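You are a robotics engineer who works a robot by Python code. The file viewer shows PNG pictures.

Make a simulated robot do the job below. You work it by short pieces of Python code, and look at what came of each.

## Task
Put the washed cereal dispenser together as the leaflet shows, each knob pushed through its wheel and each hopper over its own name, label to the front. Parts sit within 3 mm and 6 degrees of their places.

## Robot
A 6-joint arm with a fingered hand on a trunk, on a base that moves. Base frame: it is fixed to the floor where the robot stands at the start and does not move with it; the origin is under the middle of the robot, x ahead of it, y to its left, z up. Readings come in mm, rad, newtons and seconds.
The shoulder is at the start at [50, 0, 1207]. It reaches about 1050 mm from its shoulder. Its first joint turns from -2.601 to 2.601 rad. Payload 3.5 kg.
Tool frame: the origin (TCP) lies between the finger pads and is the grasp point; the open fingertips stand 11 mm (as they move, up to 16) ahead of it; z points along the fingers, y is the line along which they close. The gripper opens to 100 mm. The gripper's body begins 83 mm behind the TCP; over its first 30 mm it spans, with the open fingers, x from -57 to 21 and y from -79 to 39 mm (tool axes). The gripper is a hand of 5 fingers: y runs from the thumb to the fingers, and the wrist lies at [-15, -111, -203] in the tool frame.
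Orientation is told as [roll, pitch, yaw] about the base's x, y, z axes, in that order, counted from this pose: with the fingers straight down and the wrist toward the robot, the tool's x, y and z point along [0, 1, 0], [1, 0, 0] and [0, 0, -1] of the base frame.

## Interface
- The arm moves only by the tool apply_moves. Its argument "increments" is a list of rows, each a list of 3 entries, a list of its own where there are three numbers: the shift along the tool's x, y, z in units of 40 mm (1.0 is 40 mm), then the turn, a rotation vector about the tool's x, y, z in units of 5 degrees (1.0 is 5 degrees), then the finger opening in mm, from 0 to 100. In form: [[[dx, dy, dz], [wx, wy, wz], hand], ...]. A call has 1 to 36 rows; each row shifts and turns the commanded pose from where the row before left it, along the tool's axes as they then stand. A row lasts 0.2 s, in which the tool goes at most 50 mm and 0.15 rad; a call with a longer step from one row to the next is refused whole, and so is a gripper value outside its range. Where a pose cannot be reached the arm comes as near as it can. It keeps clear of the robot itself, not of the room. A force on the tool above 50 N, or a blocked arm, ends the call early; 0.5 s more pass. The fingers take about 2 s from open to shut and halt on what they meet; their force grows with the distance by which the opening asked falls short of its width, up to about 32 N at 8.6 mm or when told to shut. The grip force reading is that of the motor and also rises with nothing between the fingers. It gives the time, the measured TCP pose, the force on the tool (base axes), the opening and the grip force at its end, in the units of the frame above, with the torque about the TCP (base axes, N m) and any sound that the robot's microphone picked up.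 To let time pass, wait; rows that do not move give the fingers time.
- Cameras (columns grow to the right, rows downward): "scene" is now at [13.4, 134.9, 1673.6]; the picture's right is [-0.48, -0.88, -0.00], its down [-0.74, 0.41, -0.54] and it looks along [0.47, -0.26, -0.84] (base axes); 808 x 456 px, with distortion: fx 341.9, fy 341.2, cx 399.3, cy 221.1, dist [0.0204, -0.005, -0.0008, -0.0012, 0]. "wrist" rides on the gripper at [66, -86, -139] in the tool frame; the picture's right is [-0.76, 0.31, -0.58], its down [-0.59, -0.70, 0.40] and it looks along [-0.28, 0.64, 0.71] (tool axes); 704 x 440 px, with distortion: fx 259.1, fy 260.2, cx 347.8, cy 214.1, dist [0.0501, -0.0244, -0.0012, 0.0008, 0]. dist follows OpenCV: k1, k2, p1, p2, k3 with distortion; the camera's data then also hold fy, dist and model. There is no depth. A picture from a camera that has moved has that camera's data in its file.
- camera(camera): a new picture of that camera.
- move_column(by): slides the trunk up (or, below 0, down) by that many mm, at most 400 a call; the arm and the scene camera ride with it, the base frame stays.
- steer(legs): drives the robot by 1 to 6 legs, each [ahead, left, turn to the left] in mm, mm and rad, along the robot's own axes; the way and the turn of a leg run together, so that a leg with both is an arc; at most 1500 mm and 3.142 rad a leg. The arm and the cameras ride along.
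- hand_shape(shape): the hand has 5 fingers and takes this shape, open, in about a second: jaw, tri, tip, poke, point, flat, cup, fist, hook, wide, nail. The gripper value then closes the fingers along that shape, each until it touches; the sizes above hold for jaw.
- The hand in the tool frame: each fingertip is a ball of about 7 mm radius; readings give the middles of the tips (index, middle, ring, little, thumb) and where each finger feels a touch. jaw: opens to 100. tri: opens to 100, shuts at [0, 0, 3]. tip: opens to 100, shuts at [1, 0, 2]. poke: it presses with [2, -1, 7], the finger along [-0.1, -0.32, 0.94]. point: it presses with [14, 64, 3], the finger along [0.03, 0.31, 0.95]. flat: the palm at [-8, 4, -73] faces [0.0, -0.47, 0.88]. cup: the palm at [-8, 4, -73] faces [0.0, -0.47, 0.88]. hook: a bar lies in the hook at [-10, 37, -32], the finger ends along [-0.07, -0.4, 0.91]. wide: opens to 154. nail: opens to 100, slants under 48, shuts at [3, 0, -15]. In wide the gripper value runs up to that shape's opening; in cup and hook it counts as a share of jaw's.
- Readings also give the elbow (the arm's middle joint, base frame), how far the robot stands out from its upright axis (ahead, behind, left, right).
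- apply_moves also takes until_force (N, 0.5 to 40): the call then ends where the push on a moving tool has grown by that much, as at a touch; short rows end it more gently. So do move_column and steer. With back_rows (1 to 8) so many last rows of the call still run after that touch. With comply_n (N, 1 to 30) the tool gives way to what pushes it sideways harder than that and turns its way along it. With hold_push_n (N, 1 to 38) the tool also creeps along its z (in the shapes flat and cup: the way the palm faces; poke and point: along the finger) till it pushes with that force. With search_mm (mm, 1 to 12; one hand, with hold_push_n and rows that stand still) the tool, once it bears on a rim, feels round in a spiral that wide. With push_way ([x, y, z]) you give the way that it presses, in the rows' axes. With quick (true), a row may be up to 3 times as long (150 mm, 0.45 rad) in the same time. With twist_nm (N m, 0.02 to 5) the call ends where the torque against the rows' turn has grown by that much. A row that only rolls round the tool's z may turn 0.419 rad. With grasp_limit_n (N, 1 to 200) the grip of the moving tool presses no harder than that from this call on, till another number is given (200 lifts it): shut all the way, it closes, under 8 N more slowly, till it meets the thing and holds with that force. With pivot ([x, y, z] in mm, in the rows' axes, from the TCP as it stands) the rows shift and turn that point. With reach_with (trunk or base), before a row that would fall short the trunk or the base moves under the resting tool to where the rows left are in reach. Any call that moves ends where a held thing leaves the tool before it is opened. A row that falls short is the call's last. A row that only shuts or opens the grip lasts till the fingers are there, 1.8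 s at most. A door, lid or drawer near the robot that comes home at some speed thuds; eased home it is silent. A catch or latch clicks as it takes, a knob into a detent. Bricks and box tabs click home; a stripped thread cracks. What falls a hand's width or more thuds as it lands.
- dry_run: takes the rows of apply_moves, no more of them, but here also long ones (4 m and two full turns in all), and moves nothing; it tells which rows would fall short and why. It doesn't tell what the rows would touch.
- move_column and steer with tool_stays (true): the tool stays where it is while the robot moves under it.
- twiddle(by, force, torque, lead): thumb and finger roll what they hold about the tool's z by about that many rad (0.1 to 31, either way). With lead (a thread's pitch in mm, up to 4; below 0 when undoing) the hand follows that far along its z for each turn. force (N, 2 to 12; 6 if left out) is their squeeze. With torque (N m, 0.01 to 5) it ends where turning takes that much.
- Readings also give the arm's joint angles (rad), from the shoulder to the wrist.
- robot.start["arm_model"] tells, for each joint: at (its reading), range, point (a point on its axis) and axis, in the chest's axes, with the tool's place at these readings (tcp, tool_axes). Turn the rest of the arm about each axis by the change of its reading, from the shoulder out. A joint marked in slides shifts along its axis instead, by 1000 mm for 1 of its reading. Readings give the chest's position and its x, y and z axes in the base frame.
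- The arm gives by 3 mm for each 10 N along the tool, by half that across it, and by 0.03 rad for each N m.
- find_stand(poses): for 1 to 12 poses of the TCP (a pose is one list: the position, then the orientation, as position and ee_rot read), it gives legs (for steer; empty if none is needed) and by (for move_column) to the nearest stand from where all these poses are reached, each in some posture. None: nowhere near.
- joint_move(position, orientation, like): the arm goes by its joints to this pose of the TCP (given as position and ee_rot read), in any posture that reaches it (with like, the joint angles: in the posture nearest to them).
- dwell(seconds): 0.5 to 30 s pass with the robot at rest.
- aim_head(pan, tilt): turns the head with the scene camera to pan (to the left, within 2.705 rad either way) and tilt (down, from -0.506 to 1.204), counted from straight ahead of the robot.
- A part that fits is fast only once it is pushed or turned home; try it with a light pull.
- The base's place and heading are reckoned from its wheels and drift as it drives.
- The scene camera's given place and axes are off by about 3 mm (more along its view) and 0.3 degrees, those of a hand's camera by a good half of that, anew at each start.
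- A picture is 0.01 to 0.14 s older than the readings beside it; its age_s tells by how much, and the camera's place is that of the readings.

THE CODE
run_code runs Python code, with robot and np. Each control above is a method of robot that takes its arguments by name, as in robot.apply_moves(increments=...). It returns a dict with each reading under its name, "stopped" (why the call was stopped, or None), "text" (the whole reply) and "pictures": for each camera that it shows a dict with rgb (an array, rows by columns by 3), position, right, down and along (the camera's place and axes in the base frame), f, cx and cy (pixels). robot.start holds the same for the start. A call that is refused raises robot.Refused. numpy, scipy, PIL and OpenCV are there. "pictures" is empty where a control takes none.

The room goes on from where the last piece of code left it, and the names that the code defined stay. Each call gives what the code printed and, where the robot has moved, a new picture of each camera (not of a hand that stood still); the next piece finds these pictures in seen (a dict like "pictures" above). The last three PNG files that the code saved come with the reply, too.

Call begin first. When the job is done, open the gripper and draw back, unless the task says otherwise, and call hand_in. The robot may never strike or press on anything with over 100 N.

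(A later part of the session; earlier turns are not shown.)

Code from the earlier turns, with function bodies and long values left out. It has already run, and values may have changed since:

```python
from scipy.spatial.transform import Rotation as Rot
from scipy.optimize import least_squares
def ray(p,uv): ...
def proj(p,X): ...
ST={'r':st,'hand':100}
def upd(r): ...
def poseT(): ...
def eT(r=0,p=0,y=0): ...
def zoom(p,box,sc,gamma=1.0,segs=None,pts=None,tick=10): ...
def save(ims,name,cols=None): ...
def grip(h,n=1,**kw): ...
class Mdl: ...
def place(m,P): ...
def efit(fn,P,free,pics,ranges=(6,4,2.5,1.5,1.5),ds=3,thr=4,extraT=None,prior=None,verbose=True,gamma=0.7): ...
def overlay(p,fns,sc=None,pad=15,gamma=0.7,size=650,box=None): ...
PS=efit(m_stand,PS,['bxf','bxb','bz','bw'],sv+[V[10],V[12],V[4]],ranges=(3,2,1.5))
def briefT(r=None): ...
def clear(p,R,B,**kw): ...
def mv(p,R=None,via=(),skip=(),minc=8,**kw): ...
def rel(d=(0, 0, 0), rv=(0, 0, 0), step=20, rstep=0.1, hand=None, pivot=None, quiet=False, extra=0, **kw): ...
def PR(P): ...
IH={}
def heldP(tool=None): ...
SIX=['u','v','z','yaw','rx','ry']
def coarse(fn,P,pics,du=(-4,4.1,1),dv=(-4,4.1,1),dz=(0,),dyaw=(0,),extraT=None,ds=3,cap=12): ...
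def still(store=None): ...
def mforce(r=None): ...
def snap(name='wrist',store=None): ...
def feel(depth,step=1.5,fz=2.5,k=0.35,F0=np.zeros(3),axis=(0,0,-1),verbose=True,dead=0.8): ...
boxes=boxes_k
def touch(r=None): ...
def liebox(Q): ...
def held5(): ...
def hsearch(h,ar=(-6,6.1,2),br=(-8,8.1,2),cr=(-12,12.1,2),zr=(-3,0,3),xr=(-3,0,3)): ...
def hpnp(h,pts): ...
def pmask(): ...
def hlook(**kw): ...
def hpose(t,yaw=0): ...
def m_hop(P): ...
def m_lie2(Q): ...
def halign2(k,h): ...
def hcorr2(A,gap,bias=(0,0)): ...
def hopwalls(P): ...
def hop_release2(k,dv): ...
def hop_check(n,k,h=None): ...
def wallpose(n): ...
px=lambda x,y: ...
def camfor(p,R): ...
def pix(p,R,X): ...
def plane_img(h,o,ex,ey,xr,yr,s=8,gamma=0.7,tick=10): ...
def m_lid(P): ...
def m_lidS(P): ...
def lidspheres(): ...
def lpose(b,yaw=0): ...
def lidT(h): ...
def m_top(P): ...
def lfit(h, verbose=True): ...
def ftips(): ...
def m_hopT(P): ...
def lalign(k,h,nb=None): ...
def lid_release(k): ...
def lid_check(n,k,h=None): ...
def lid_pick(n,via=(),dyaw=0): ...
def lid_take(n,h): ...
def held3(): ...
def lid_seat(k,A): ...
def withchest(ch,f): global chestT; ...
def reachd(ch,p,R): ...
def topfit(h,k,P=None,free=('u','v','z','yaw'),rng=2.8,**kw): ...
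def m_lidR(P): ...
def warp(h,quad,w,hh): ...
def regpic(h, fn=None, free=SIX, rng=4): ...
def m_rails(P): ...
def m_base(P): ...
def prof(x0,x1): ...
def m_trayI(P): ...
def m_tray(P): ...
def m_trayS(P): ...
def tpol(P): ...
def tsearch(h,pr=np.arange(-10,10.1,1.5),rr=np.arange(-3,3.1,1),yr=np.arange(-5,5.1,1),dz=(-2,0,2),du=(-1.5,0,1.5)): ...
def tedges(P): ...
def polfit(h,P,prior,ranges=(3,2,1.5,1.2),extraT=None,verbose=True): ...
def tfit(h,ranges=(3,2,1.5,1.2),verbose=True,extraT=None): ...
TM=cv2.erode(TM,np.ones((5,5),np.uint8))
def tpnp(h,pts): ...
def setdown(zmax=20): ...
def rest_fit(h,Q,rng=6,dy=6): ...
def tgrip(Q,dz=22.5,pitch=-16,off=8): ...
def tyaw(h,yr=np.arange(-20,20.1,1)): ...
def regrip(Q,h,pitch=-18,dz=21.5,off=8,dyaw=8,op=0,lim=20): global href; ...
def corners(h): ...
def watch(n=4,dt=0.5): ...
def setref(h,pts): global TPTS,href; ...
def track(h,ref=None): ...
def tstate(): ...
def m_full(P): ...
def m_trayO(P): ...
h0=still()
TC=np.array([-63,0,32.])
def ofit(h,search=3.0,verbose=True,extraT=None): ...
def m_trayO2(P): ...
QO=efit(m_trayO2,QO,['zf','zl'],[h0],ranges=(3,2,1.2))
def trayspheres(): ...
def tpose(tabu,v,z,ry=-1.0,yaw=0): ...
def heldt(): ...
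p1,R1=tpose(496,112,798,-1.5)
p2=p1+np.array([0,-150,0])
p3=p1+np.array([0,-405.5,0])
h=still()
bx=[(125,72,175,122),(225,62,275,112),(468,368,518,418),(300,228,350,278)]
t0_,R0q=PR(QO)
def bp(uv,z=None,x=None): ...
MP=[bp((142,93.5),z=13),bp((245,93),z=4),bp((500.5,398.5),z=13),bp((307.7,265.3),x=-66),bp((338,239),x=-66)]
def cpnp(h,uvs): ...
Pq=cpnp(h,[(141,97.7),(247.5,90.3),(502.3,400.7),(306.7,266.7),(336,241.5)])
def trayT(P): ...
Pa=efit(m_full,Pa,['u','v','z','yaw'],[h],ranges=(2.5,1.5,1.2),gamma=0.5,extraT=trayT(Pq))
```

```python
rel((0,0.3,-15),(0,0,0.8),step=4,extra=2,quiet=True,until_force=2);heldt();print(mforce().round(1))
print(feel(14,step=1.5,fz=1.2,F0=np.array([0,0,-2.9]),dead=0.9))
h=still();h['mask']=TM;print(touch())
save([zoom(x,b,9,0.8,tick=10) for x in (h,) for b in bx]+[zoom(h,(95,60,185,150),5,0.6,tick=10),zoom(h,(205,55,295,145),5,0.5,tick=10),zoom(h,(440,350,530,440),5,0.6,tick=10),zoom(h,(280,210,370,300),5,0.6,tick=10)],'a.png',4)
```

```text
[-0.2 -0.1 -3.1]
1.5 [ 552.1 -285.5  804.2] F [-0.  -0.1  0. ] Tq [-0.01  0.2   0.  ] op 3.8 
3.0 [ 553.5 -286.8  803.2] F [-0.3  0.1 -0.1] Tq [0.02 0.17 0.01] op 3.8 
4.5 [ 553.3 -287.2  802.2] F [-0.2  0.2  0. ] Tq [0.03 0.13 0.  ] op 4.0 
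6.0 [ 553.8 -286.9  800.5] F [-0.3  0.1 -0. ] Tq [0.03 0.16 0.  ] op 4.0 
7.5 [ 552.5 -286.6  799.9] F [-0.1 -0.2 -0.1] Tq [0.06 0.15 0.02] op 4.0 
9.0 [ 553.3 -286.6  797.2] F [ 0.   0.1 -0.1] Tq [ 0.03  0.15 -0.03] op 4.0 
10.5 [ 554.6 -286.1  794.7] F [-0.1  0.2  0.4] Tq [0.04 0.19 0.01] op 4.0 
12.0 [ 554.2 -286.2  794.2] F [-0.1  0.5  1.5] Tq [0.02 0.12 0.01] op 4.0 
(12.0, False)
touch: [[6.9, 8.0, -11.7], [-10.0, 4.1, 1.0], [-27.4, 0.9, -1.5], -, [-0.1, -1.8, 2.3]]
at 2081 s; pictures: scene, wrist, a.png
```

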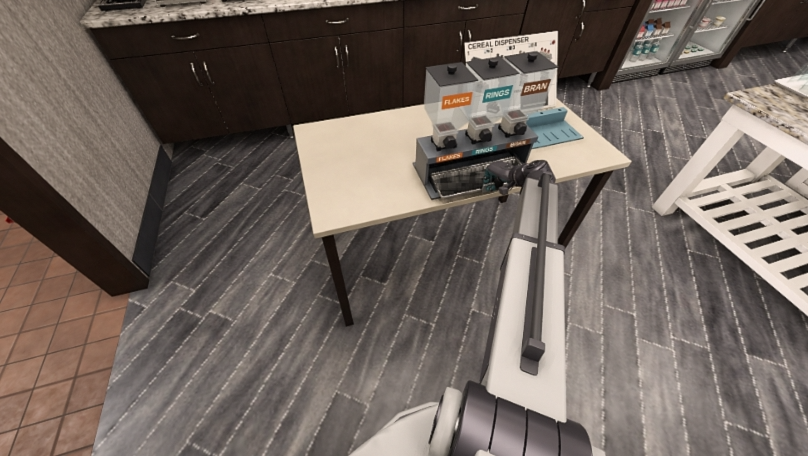

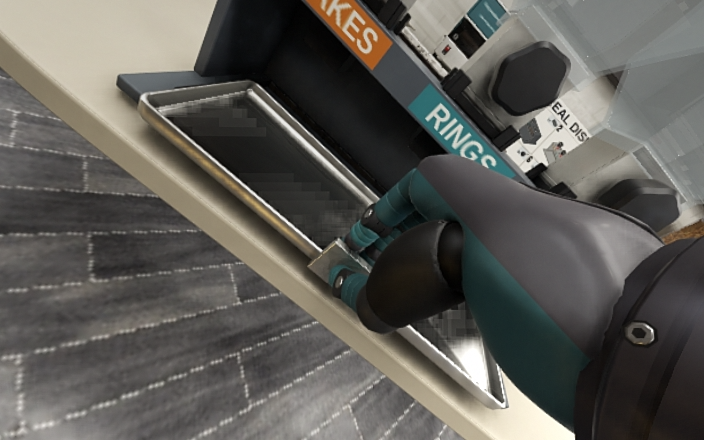

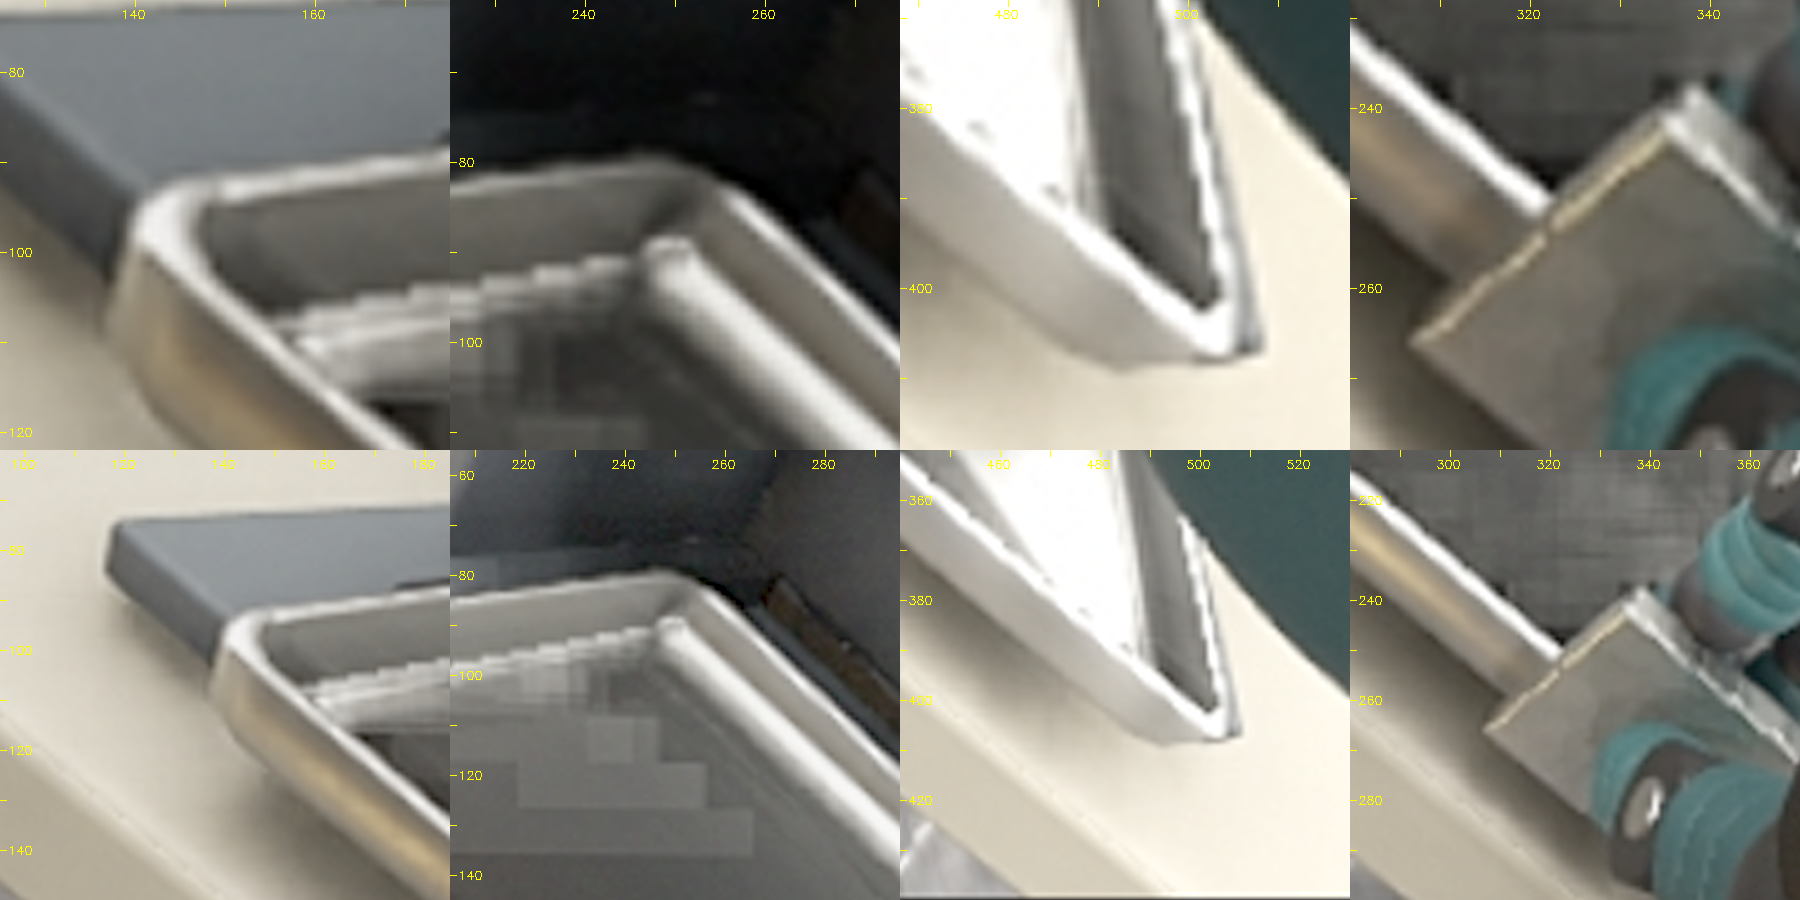

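```python
p,R=poseT();B_=[b for b in boxes() if b[0] not in('table','standbase')]
print([clear(np.array([u_,p[1],p[2]]),R,B_,op=o) for u_ in (597,601) for o in (6,18)])
r=rel((32,0,0.3),step=3,until_force=3,extra=3);heldt()
print(feel(18,step=1.0,fz=2.6,F0=np.array([0,0,-1.0]),axis=(1,0,0),dead=2.5))
h=still();h['mask']=TM
save([zoom(x,b,9,0.8,tick=10) for x in (h,) for b in bx],'a.png',4)
```

```text
[(7.3, 'standtop', [-42.0, 28.0, -72.0]), (7.3, 'standtop', [-42.0, 28.0, -72.0]), (3.4, 'standtop', [-42.0, 28.0, -72.0]), (3.4, 'standtop', [-42.0, 28.0, -72.0])]
T [ 574.4 -286.4  794.9] rpy [  1.  -14.6   7.7] F [-0.7  0.3 -0.4] Tq [ 0.04  0.18 -0.02] op 4.0 gf 20.1 q [ 0.65  1.37  0.    0.25  0.85 -0.86 -1.2 ] STOP: stopped in row 9: the force on the tool changed by as much as was asked; the commanded pose now lies on the row's line, as far along as the tool got
    touch: [[7.3, 8.2, -10.5], [-10.2, 2.6, 1.2], [-27.2, 1.5, -2.3], -, [-0.3, -1.2, 2.2]]
    stopped in row 9: the force on the tool changed by as much as was asked; the commanded pose now lies on the row's line, as far along as the tool got
T [ 574.4 -286.4  794.9] rpy [  1.  -14.6   7.7] F [-0.7  0.3 -0.4] Tq [ 0.04  0.18 -0.02] op 4.0 gf 20.1 q [ 0.65  1.37  0.    0.25  0.85 -0.86 -1.2 ] STOP: stopped in row 9: the force on the tool changed by as much as was asked; the commanded pose now lies on the row's line, as far along as the tool got
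    touch: [[7.3, 8.2, -10.5], [-10.2, 2.6, 1.2], [-27.2, 1.5, -2.3], -, [-0.3, -1.2, 2.2]]
    stopped in row 9: the force on the tool changed by as much as was asked; the commanded pose now lies on the row's line, as far along as the tool got
Traceback (most recent call last):
  File "code325", line 3, in <module>
    r=rel((32,0,0.3),step=3,until_force=3,extra=3);heldt()
                                                   ~~~~~^^
  File "code320", line 9, in heldt
    if t.count('[')-1<3 or r['gripper_force']<15 or r['stopped']: briefT();raise RuntimeError('hold? %s'%t)
                                                                           ^^^^^^^^^^^^^^^^^^^^^^^^^^^^^^^^
RuntimeError: hold? touch: [[7.3, 8.2, -10.5], [-10.2, 2.6, 1.2], [-27.2, 1.5, -2.3], -, [-0.3, -1.2, 2.2]]
at 2083 s; pictures: scene, wrist
```

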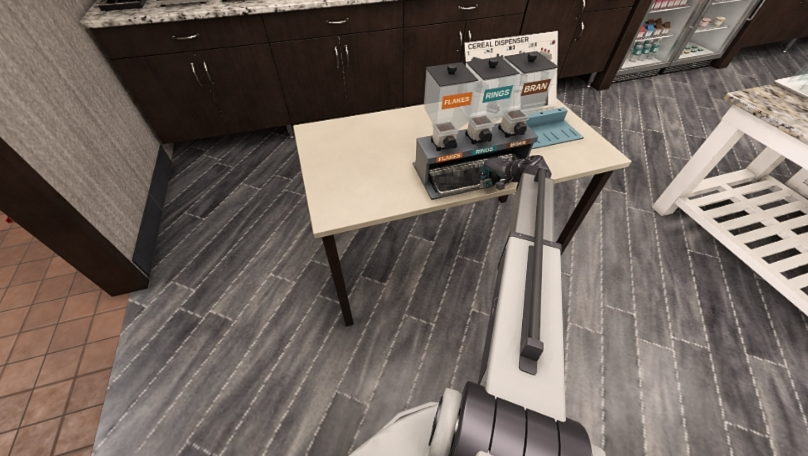

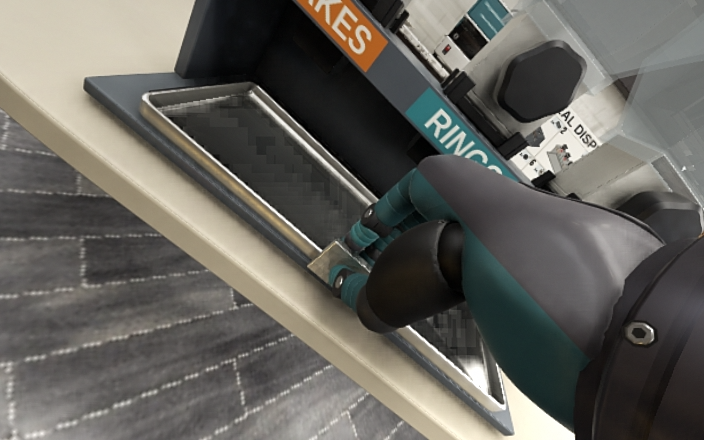

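```python
rel((-1.5,0,3),step=1.5,extra=3,quiet=True);print(mforce().round(1))
r=rel((16,0,0),step=2,until_force=3,extra=3);heldt()
h=still();h['mask']=TM
save([zoom(x,b,9,0.8,tick=10) for x in (h,) for b in bx],'a.png',4)
```

```text
[-0.2 -0.  -3.1]
T [ 588.2 -284.9  797.4] rpy [  1.  -14.6   7.7] F [-0.5 -0.8 -2.6] Tq [0.05 0.17 0.  ] op 4.3 gf 20.1 q [ 0.64  1.37  0.    0.26  0.84 -0.85 -1.18] 
    mean force: [-0.09, 0.44, -2.79]
    touch: [[7.2, 7.3, -11.0], [-9.6, 3.4, 1.0], [-27.5, 1.2, -1.9], -, [-0.1, -1.5, 1.9]]
at 2087 s; pictures: scene, wrist, a.png
```

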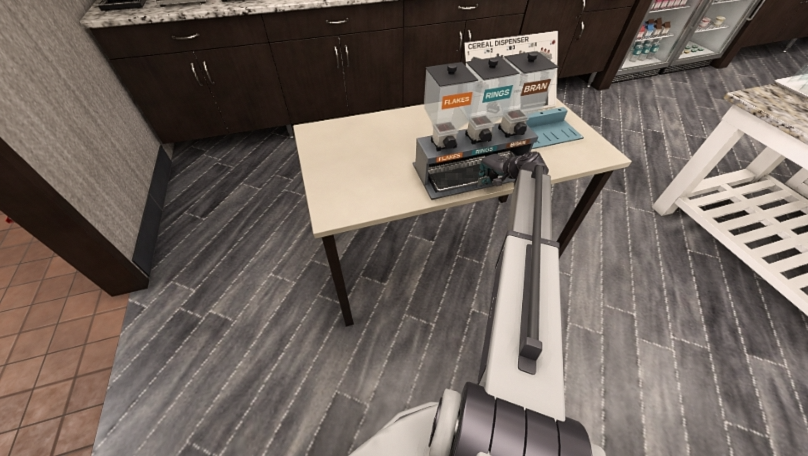

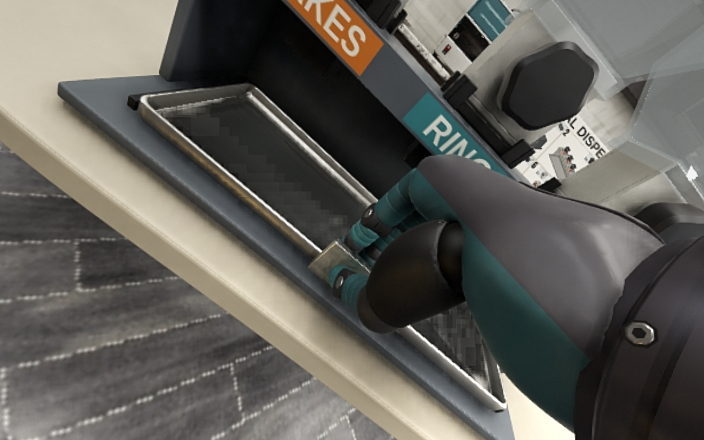

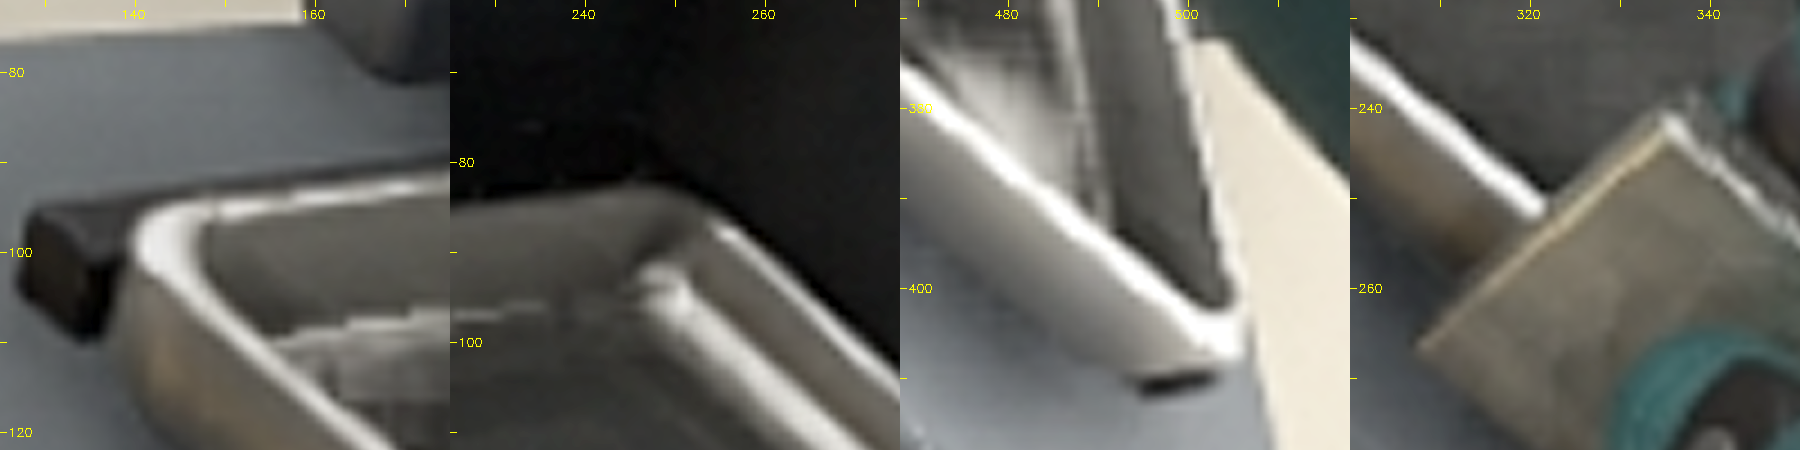

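```python
def trel(h,Pq,show=True):
    Pa=coarse(m_full,PS,[h],(-4,4.1,1),(-4,4.1,1),extraT=trayT(Pq));Pa=efit(m_full,Pa,['u','v','z','yaw'],[h],ranges=(2.5,1.5,1.2),gamma=0.5,extraT=trayT(Pq))
    t,R=PR(Pa);d=R.T@(PR(Pq)[0]-t);print('tray centre vs slot',d.round(1),'(nominal -25,0,-127.3) yaw',round(Pq['yaw']-Pa['yaw'],1))
    if show: save([overlay(h,[m_trayO2(Pq),m_full(Pa)],size=1300,gamma=0.7)],'a.png',1)
    return d,Pa
Pq=cpnp(h,[(143.3,99.5),(248.5,93),(503.5,402.5),(307.3,266.7),(335,241.5)]);d,Pa=trel(h,Pq)
```

```text
[ 0.2 -0.3  0.1  0.2  0.2 -0.4 -0.7  0.2  0.2  0.3 -0.4  0.  -0.1]
tray {'u': 652.4, 'v': -292.4, 'z': 772.5, 'yaw': -0.6, 'rx': -0.4, 'ry': 0.5} tab in tool [-6.4  2.5 -8.5]
{'u': 686.2, 'v': -293.3, 'z': 898.8, 'yaw': -0.1} n 353 med 0.36 in 0.71
tray centre vs slot [ -33.9    0.8 -126.4] (nominal -25,0,-127.3) yaw -0.5
at 2087 s; pictures: a.png
```

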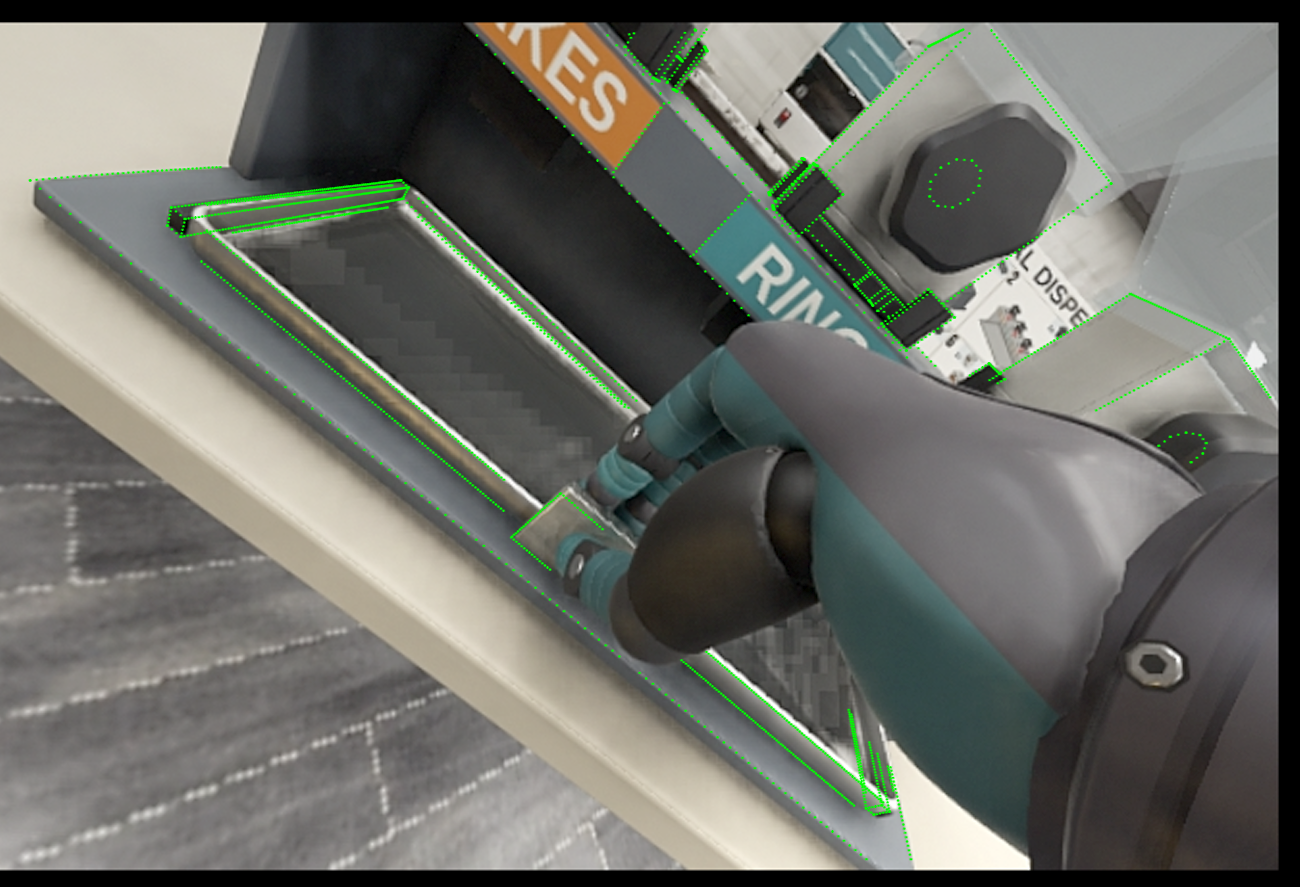

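```python
rel((5,0,0),step=2,until_force=2.5,extra=2,quiet=True)
print(feel(9,step=1.0,fz=1.6,F0=np.array([0,0,-2.8]),axis=(1,0,0),dead=3))
h=still();h['mask']=TM;print(touch())
save([zoom(x,b,9,0.8,tick=10) for x in (h,) for b in bx],'a.png',4)
```

```text
1.0 [ 594.5 -286.   797.9] F [-0.1  0.2  0.2] Tq [ 0.06  0.2  -0.02] op 4.3 
2.0 [ 595.6 -287.3  797. ] F [ 0.4  0.1 -0.1] Tq [0.05 0.15 0.03] op 4.3 
3.0 [ 596.5 -286.1  796. ] F [0.1 0.1 0.1] Tq [ 0.04  0.17 -0.02] op 4.3 
4.0 [ 596.5 -286.   796. ] F [ 0.   0.2 -0.1] Tq [ 0.05  0.19 -0.02] op 4.3 
5.0 [ 598.8 -285.5  797. ] F [-0.2  0.1 -0.2] Tq [0.03 0.21 0.01] op 4.3 
6.0 [ 598.7 -286.7  797.3] F [-0.6  0.1 -0.2] Tq [ 0.05  0.2  -0.03] op 4.3 
7.0 [ 598.9 -286.6  797.5] F [-2.7 -0.7  0.2] Tq [0.03 0.19 0.  ] op 4.4 
(7.0, False)
touch: [[7.1, 8.4, -11.5], [-10.7, 3.1, 1.2], [-26.5, 2.1, -1.5], -, [0.0, -2.8, 1.8]]
at 2097 s; pictures: scene, wrist, a.png
```

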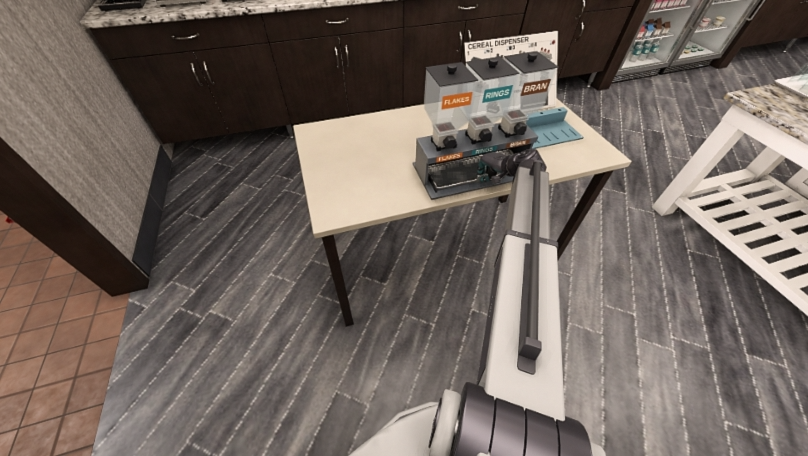

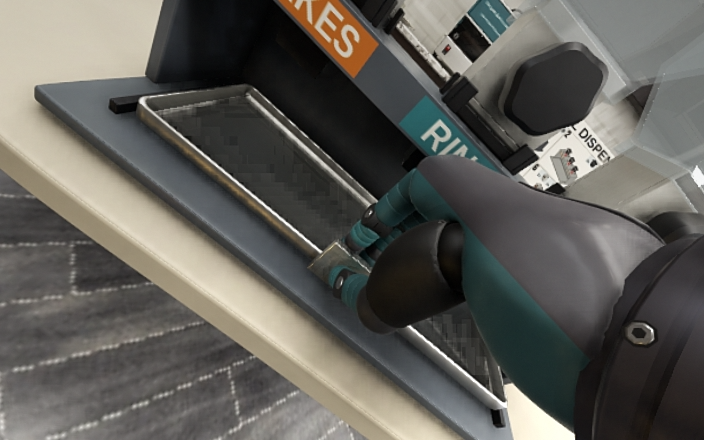

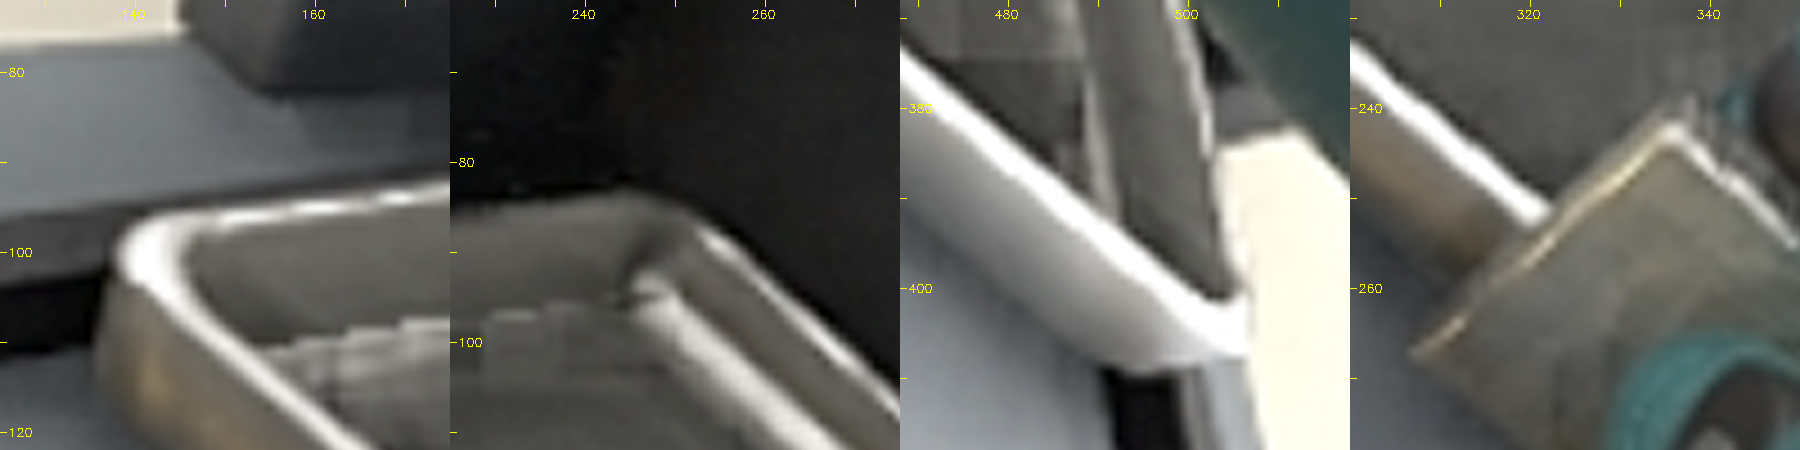

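```python
Pq=cpnp(h,[(141.8,100.5),(247,94),(504.3,401),(306.7,267.3),(335.7,242)]);d,Pa=trel(h,Pq)
```

```text
[ 0.1 -0.2 -0.   0.1  0.1 -0.2  0.1  0.2 -0.2  0.  -0.4 -0.  -0.1]
tray {'u': 663.7, 'v': -292.9, 'z': 772.5, 'yaw': -0.4, 'rx': -0.5, 'ry': 0.9} tab in tool [-6.6  2.5 -8.6]
{'u': 686.5, 'v': -293.5, 'z': 898.4, 'yaw': -0.4} n 356 med 0.37 in 0.72
tray centre vs slot [ -22.9    0.5 -125.9] (nominal -25,0,-127.3) yaw -0.0
at 2097 s; pictures: a.png
```

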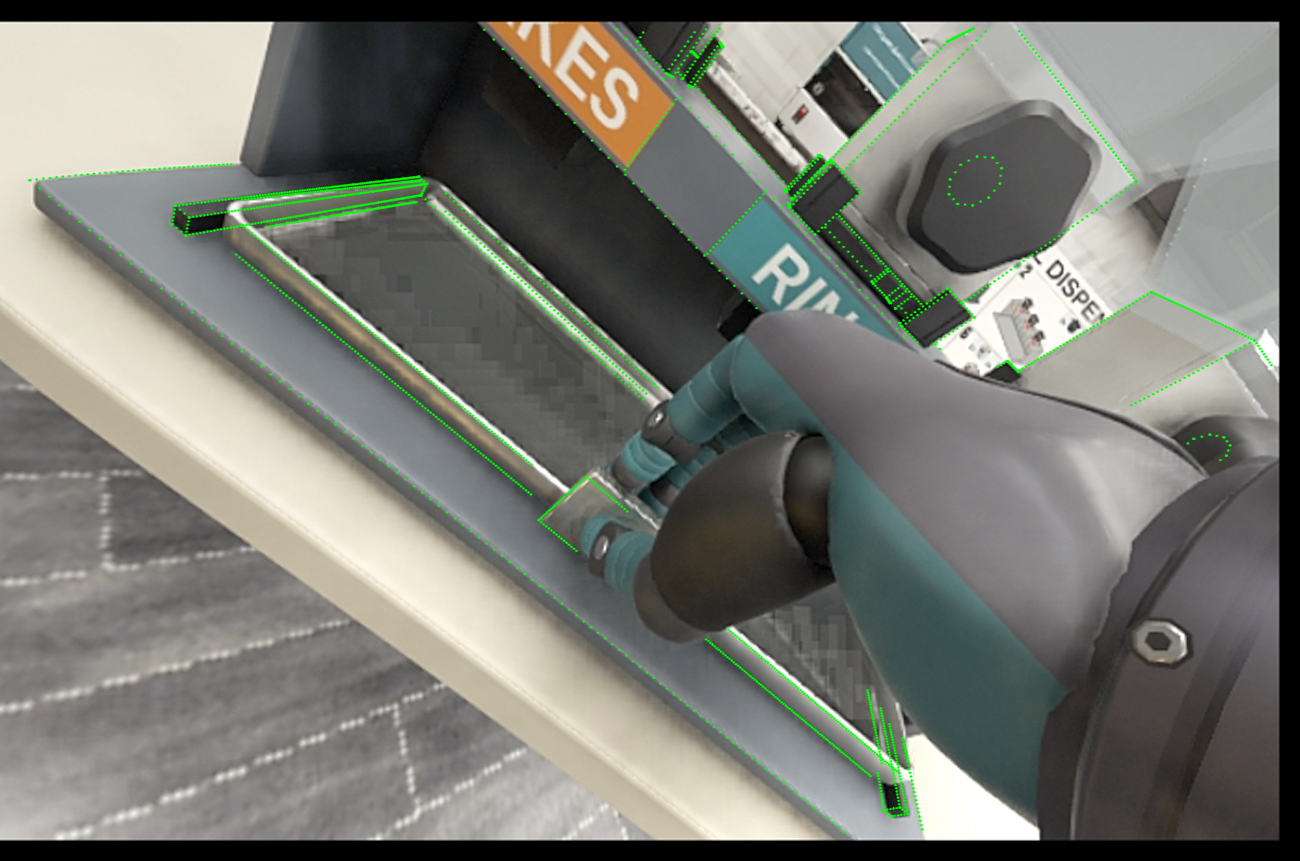

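```python
import inspect
print(briefT())
print(ftips())
```

```text
T [ 598.8 -286.4  797.6] rpy [  1.  -14.6   7.7] F [-3.6  0.6 -2.2] Tq [0.03 0.14 0.03] op 5.1 gf 19.7 q [ 0.63  1.38  0.    0.27  0.83 -0.85 -1.17] 
    mean force: [-3.53, 0.34, -2.42]
    touch: [[7.1, 8.4, -11.5], [-10.7, 3.1, 1.2], [-26.5, 2.1, -1.5], -, [0.0, -2.8, 1.8]]
None
fingertips: [[5.2, 10.6, 2.8], [-11.8, 7.3, 2.0], [-27.4, 5.2, -1.0], [-43.8, 7.3, -11.9], [0.0, -7.2, 1.3]]
at 2097 s; pictures: none, as the robot has not moved
```

```python
r=rel((-1.8,-0.5,0),extra=4)
print(feel(6,step=0.8,fz=2.4,F0=np.array([0,0,-2.95]),dead=3))
briefT()
s1=still()
```

```text
T [ 598.4 -286.9  797.4] rpy [  1.  -14.6   7.8] F [-0.5  0.5 -2.5] Tq [0.03 0.15 0.05] op 6.2 gf 20.1 q [ 0.63  1.38  0.    0.27  0.84 -0.85 -1.17] 
    mean force: [-0.36, 0.1, -2.76]
    touch: [[7.4, 8.4, -11.2], [-10.7, 3.0, 1.5], [-27.4, 0.8, -1.4], -, [0.1, -2.2, 1.3]]
0.8 [ 598.3 -287.   797.5] F [-0.2 -0.1  0.2] Tq [0.04 0.17 0.03] op 6.2 
1.6 [ 598.7 -286.8  797. ] F [-0.7 -0.2  0.2] Tq [0.02 0.13 0.04] op 6.1 
2.4 [ 599.5 -286.5  796.6] F [-2.1 -0.5  0.9] Tq [ 0.02  0.13 -0.03] op 6.1 
3.2 [ 599.4 -286.6  796.6] F [-1.2 -0.3  2.6] Tq [0.03 0.11 0.05] op 6.2 
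(3.2, False)
T [ 599.4 -286.6  796.6] rpy [  0.9 -14.6   7.7] F [-2.8 -0.6  0.1] Tq [0.03 0.11 0.05] op 6.2 gf 20.0 q [ 0.63  1.37  0.    0.27  0.84 -0.84 -1.17] 
    mean force: [-1.21, 0.01, -0.38]
    touch: [[7.0, 8.9, -11.1], [-9.3, 3.0, 1.3], [-27.6, 1.0, -1.6], -, [0.0, -2.2, 1.8]]
at 2103 s; pictures: scene, wrist
```

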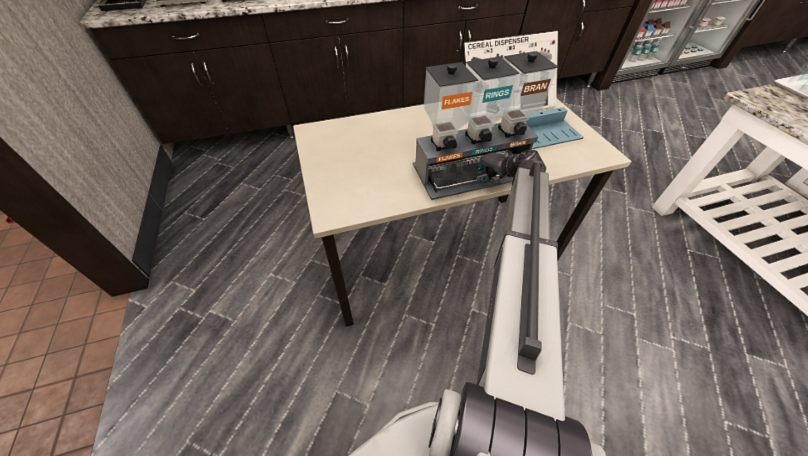

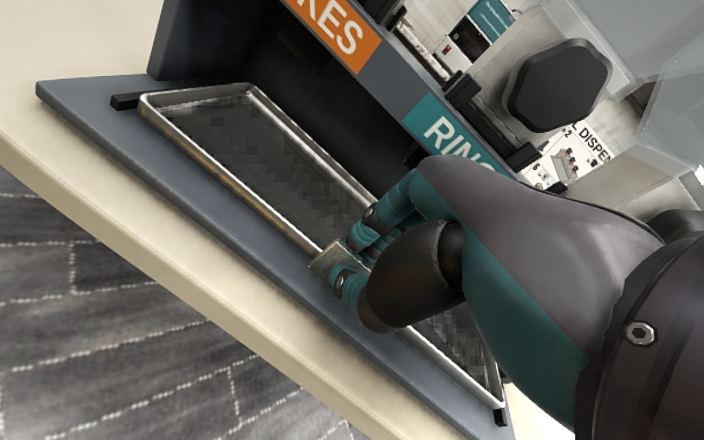

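```python
p,R=poseT()
print([ (b[0],np.round(b[1],1),b[2],np.round(b[3],1)) for b in boxes()])
for op in (6,12,18,24):
    print(op,clear(p,R,[b for b in boxes() if b[0]=='standtop'],op=op))
import itertools
for dz in (5,10,15,20,25):
    for du in (0,-3,-6,-10):
        print(dz,du,clear(p+[du,0,dz],R,boxes(),op=18))
print(R.round(3))
```

```text
[('table', array([ 865. , -295. ,  738.8]), 0, array([312, 612,  20])), ('standtop', array([ 688.7, -293.5,  886.7]), 0, array([ 57, 200,  12])), ('standbase', array([ 677.2, -293.5,  764.7]), 0, array([ 99, 200,   6])), ('standback', array([ 741.2, -293.5,  828.7]), 0, array([  5, 200,  70])), ('standside', array([ 694.2, -488.5,  828.7]), 0, array([52,  5, 70])), ('standside', array([694.2, -98.5, 828.7]), 0, array([52,  5, 70])), ('brk-1', array([ 686.2, -418.5,  906.7]), 0, array([30.5, 34.5,  8.5])), ('brk0', array([ 686.2, -293.5,  906.7]), 0, array([30.5, 34.5,  8.5])), ('brk1', array([ 686.2, -168.5,  906.7]), 0, array([30.5, 34.5,  8.5])), ('chB', array([ 686.2, -293.5,  876.2]), np.float64(0.0), array([26. , 30. , 28.5])), ('chC', array([ 686.2, -418.5,  876.2]), np.float64(0.0), array([26. , 30. , 28.5])), ('chA', array([ 686.2, -168.5,  876.2]), np.float64(0.0), array([26. , 30. , 28.5])), ('hoB', array([ 686.2, -293.5,  935.5]), np.float64(0.0), array([26. , 30. , 28.5])), ('hoA', array([ 686.2, -168.5,  935.5]), np.float64(0.0), array([26. , 30. , 28.5])), ('hoC', array([ 686.2, -418.5,  935.5]), np.float64(0.0), array([26. , 30. , 28.5])), ('w1', array([ 686.2, -168.5,  937.5]), 0, array([20, 25, 25])), ('w2', array([ 686.2, -293.5,  937.5]), 0, array([20, 25, 25])), ('w3', array([ 686.2, -418.5,  937.5]), 0, array([20, 25, 25])), ('k1', array([ 647.7, -168.5,  937.5]), 0, array([12. , 20.5, 20.5])), ('k2', array([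 645.7, -293.5,  937.5]), 0, array([12. , 20.5, 20.5])), ('k3', array([ 645.7, -418.5,  937.5]), 0, array([12. , 20.5, 20.5])), ('BRAN', array([ 686.2, -418.5, 1070.2]), np.float64(0.0), array([55, 55, 63])), ('BRAN', array([ 686.2, -418.5,  980.7]), np.float64(0.0), array([42, 44, 27])), ('RINGS', array([ 686.2, -293.5, 1070.2]), 0, array([55, 55, 63])), ('RINGS', array([ 686.2, -293.5,  980.7]), 0, array([42, 44, 27])), ('FLAKES', array([ 686.2, -168.5, 1070.2]), 0, array([55, 55, 63])), ('FLAKES', array([ 686.2, -168.5,  980.7]), 0, array([42, 44, 27])), ('lid1', array([ 686.2, -293.5, 1132.5]), np.float64(0.0), array([56.5, 56.5,  4. ])), ('lid1', array([ 686.2, -293.5, 1146.5]), 0, array([12. , 12. , 10.5])), ('lid2', array([ 686.2, -168.5, 1132.5]), np.float64(0.0), array([56.5, 56.5,  4. ])), ('lid2', array([ 686.2, -168.5, 1146.5]), 0, array([12. , 12. , 10.5])), ('lid3', array([ 686.2, -418.5, 1132.5]), np.float64(0.0), array([56.5, 56.5,  4. ])), ('lid3', array([ 686.2, -418.5, 1146.5]), 0, array([12. , 12. , 10.5])), ('leaflet', array([1045. , -640. ,  774.8]), 0, array([ 60, 222,  17])), ('leaflet', array([1064. , -640. ,  807.8]), 0, array([ 60, 222,  17])), ('leaflet', array([1083. , -640. ,  840.8]), 0, array([ 60, 222,  17])), ('leaflet', array([1102. , -640. ,  873.8]), 0, array([ 60, 222,  17])), ('leaflet', array([1121. , -640. ,  906.8]), 0, array([ 60, 222,  17])), ('leaflet', array([1140. , -640. ,  939.8]), 0, array([ 60, 222,  17])), ('leaflet', array([1159. , -640. ,  972.8]), 0, array([ 60, 222,  17])), ('leaflet', array([1178. , -640. , 1005.8]), 0, array([ 60, 222,  17])), ('rackbar', array([ 865. , -685. ,  789.8]), 0, array([ 16, 118,  31])), ('rack', array([ 805. , -685. ,  761.8]), 0, array([ 80, 128,   4])), ('floor', array([1000,    0,  -50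]), 0, array([3000, 3000,   50])), ('wall', array([1700, 1320, 1000]), 0, array([ 620,  105, 1000])), ('counter', array([2450,    0,  450]), 0, array([ 300, 2000,  470])), ('leg', array([1130,  265,  370]), 0, array([ 30,  30, 370]))]
6 (4.6, 'standtop', [-42.0, 28.0, -72.0])
12 (4.6, 'standtop', [-42.0, 28.0, -72.0])
18 (4.6, 'standtop', [-42.0, 28.0, -72.0])
24 (4.6, 'standtop', [-42.0, 28.0, -72.0])
5 0 (4.5, 'standtop', [-42.0, 28.0, -72.0])
5 -3 (7.5, 'standtop', [-42.0, 28.0, -72.0])
5 -6 (10.5, 'standtop', [-42.0, 28.0, -72.0])
5 -10 (14.4, 'standtop', [-28.0, 32.0, -56.0])
10 0 (3.2, 'standtop', [-28.0, 32.0, -56.0])
10 -3 (5.9, 'standtop', [-28.0, 32.0, -56.0])
10 -6 (8.7, 'standtop', [-28.0, 32.0, -56.0])
10 -10 (12.5, 'standtop', [-28.0, 32.0, -56.0])
15 0 (1.7, 'standtop', [-28.0, 32.0, -56.0])
15 -3 (4.7, 'standtop', [-28.0, 32.0, -56.0])
15 -6 (7.7, 'standtop', [-28.0, 32.0, -56.0])
15 -10 (11.7, 'standtop', [-28.0, 32.0, -56.0])
20 0 (1.6, 'standtop', [-28.0, 32.0, -56.0])
20 -3 (4.6, 'standtop', [-28.0, 32.0, -56.0])
20 -6 (7.6, 'standtop', [-28.0, 32.0, -56.0])
20 -10 (11.6, 'standtop', [-28.0, 32.0, -56.0])
25 0 (0.8, 'standtop', [-28.0, 32.0, -40.0])
25 -3 (3.2, 'standtop', [-28.0, 32.0, -40.0])
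25 -6 (5.8, 'standtop', [-28.0, 32.0, -40.0])
25 -10 (9.5, 'standtop', [-28.0, 32.0, -40.0])
[[-0.14  0.96  0.25]
 [ 0.99  0.13  0.05]
 [ 0.01  0.25 -0.97]]
at 2103 s; pictures: none, as the robot has not moved
```

```python
for h in (6,10,15,21):
    r=grip(h,3);print(h,r['opening'],mforce(r).round(1),touch(r),r['stopped'])
briefT();print(ftips())
ST['held']=()
s2=still()
```

```text
6 8.0 [-1.1 -0.9  1.6] touch: [[7.0, 8.1, -11.2], [-9.4, 3.1, 0.8], [-27.0, 0.8, -1.9], -, [-0.3, -3.0, 3.8]] None
10 11.5 [-0.4 -0.1  1.6] touch: [-, -, -, -, [-1.4, -3.5, 4.8]] None
15 13.7 [-0.   0.1  0.3] no touch None
21 21.3 [0.1 0.  0.1] no touch None
T [ 598.3 -285.8  794.8] rpy [  0.9 -14.7   7.7] F [0.5 1.  0.1] Tq [-0.02 -0.    0.01] op 21.3 gf 0.0 q [ 0.63  1.37  0.    0.27  0.84 -0.84 -1.18] 
    mean force: [0.06, 0.01, 0.13]
fingertips: [[5.7, 17.1, 4.0], [-10.4, 17.6, 3.8], [-28.1, 17.8, 0.1], [-43.4, 19.4, -11.8], [0.0, -17.9, 3.1]]
at 2107 s; pictures: scene, wrist
```

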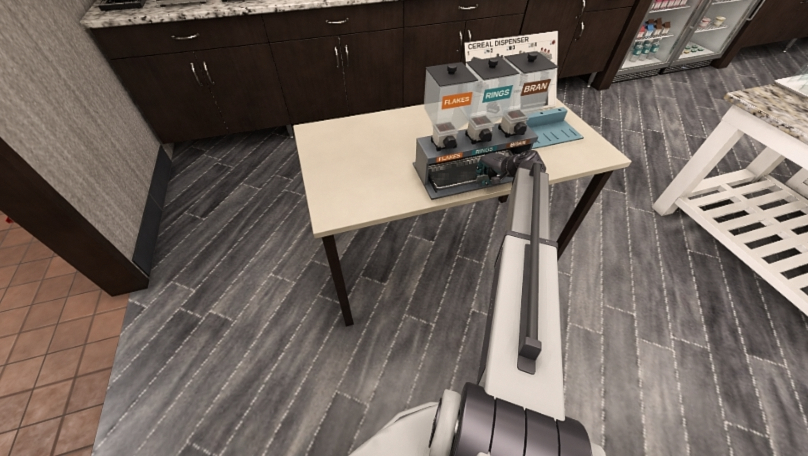

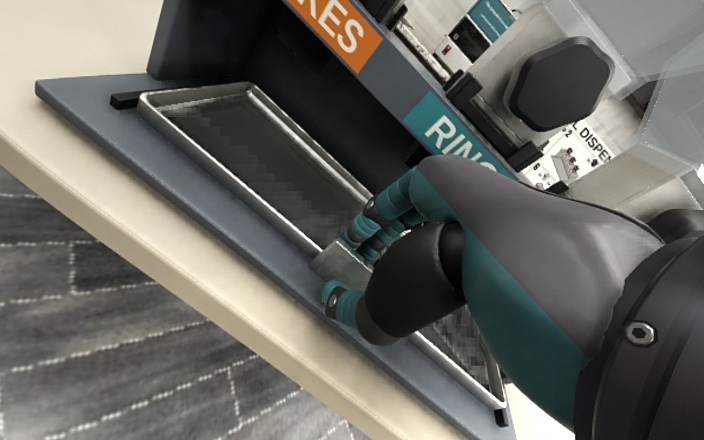

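```python
p,R=poseT()
steps=[((-2.5,0,8),-18),((-4,0,16),-21),((-6,0,23),-24),((-25,0,27),-24)]
poses=[(p+np.array(d),eT(0.9,pt,7.7)) for d,pt in steps]
for q,Rq in poses: print(q.round(1),clear(q,Rq,boxes(),op=21))
```

```text
[ 595.8 -285.8  802.8] (10.6, 'standtop', [-28.0, 32.0, -56.0])
[ 594.3 -285.8  810.8] (13.3, 'standtop', [-28.0, 32.0, -56.0])
[ 592.3 -285.8  817.8] (13.5, 'standtop', [-28.0, 33.0, -40.0])
[ 573.3 -285.8  821.8] (31.5, 'standtop', [-28.0, 33.0, -40.0])
at 2107 s; pictures: none, as the robot has not moved
```

```python
for q,Rq in poses[:3]:
    r=mv(q,Rq,minc=3,step=4,quiet=True)
    r=upd(robot.dwell(seconds=0.5))
    print(poseT()[0].round(1),mforce(r).round(1),touch(r))
    if touch(r)!='no touch' or np.linalg.norm(mforce(r))>1.2: break
briefT()
s3=snap()
```

```text
[ 597.2 -286.   802.7] [-0.4 -0.  -0.2] no touch
[ 594.6 -286.5  809.6] [ 0.  0. -0.] no touch
[ 590.8 -284.1  819.3] [ 0.2 -0.5 -0.1] no touch
T [ 590.8 -284.1  819.3] rpy [  0.9 -23.9   7.7] F [ 0.2  0.5 -0.3] Tq [ 0.02 -0.03  0.  ] op 21.3 gf 0.0 q [ 0.66  1.36  0.    0.25  1.07 -0.81 -1.36] 
    mean force: [0.05, -0.57, -0.1]
at 2111 s; pictures: scene, wrist
```

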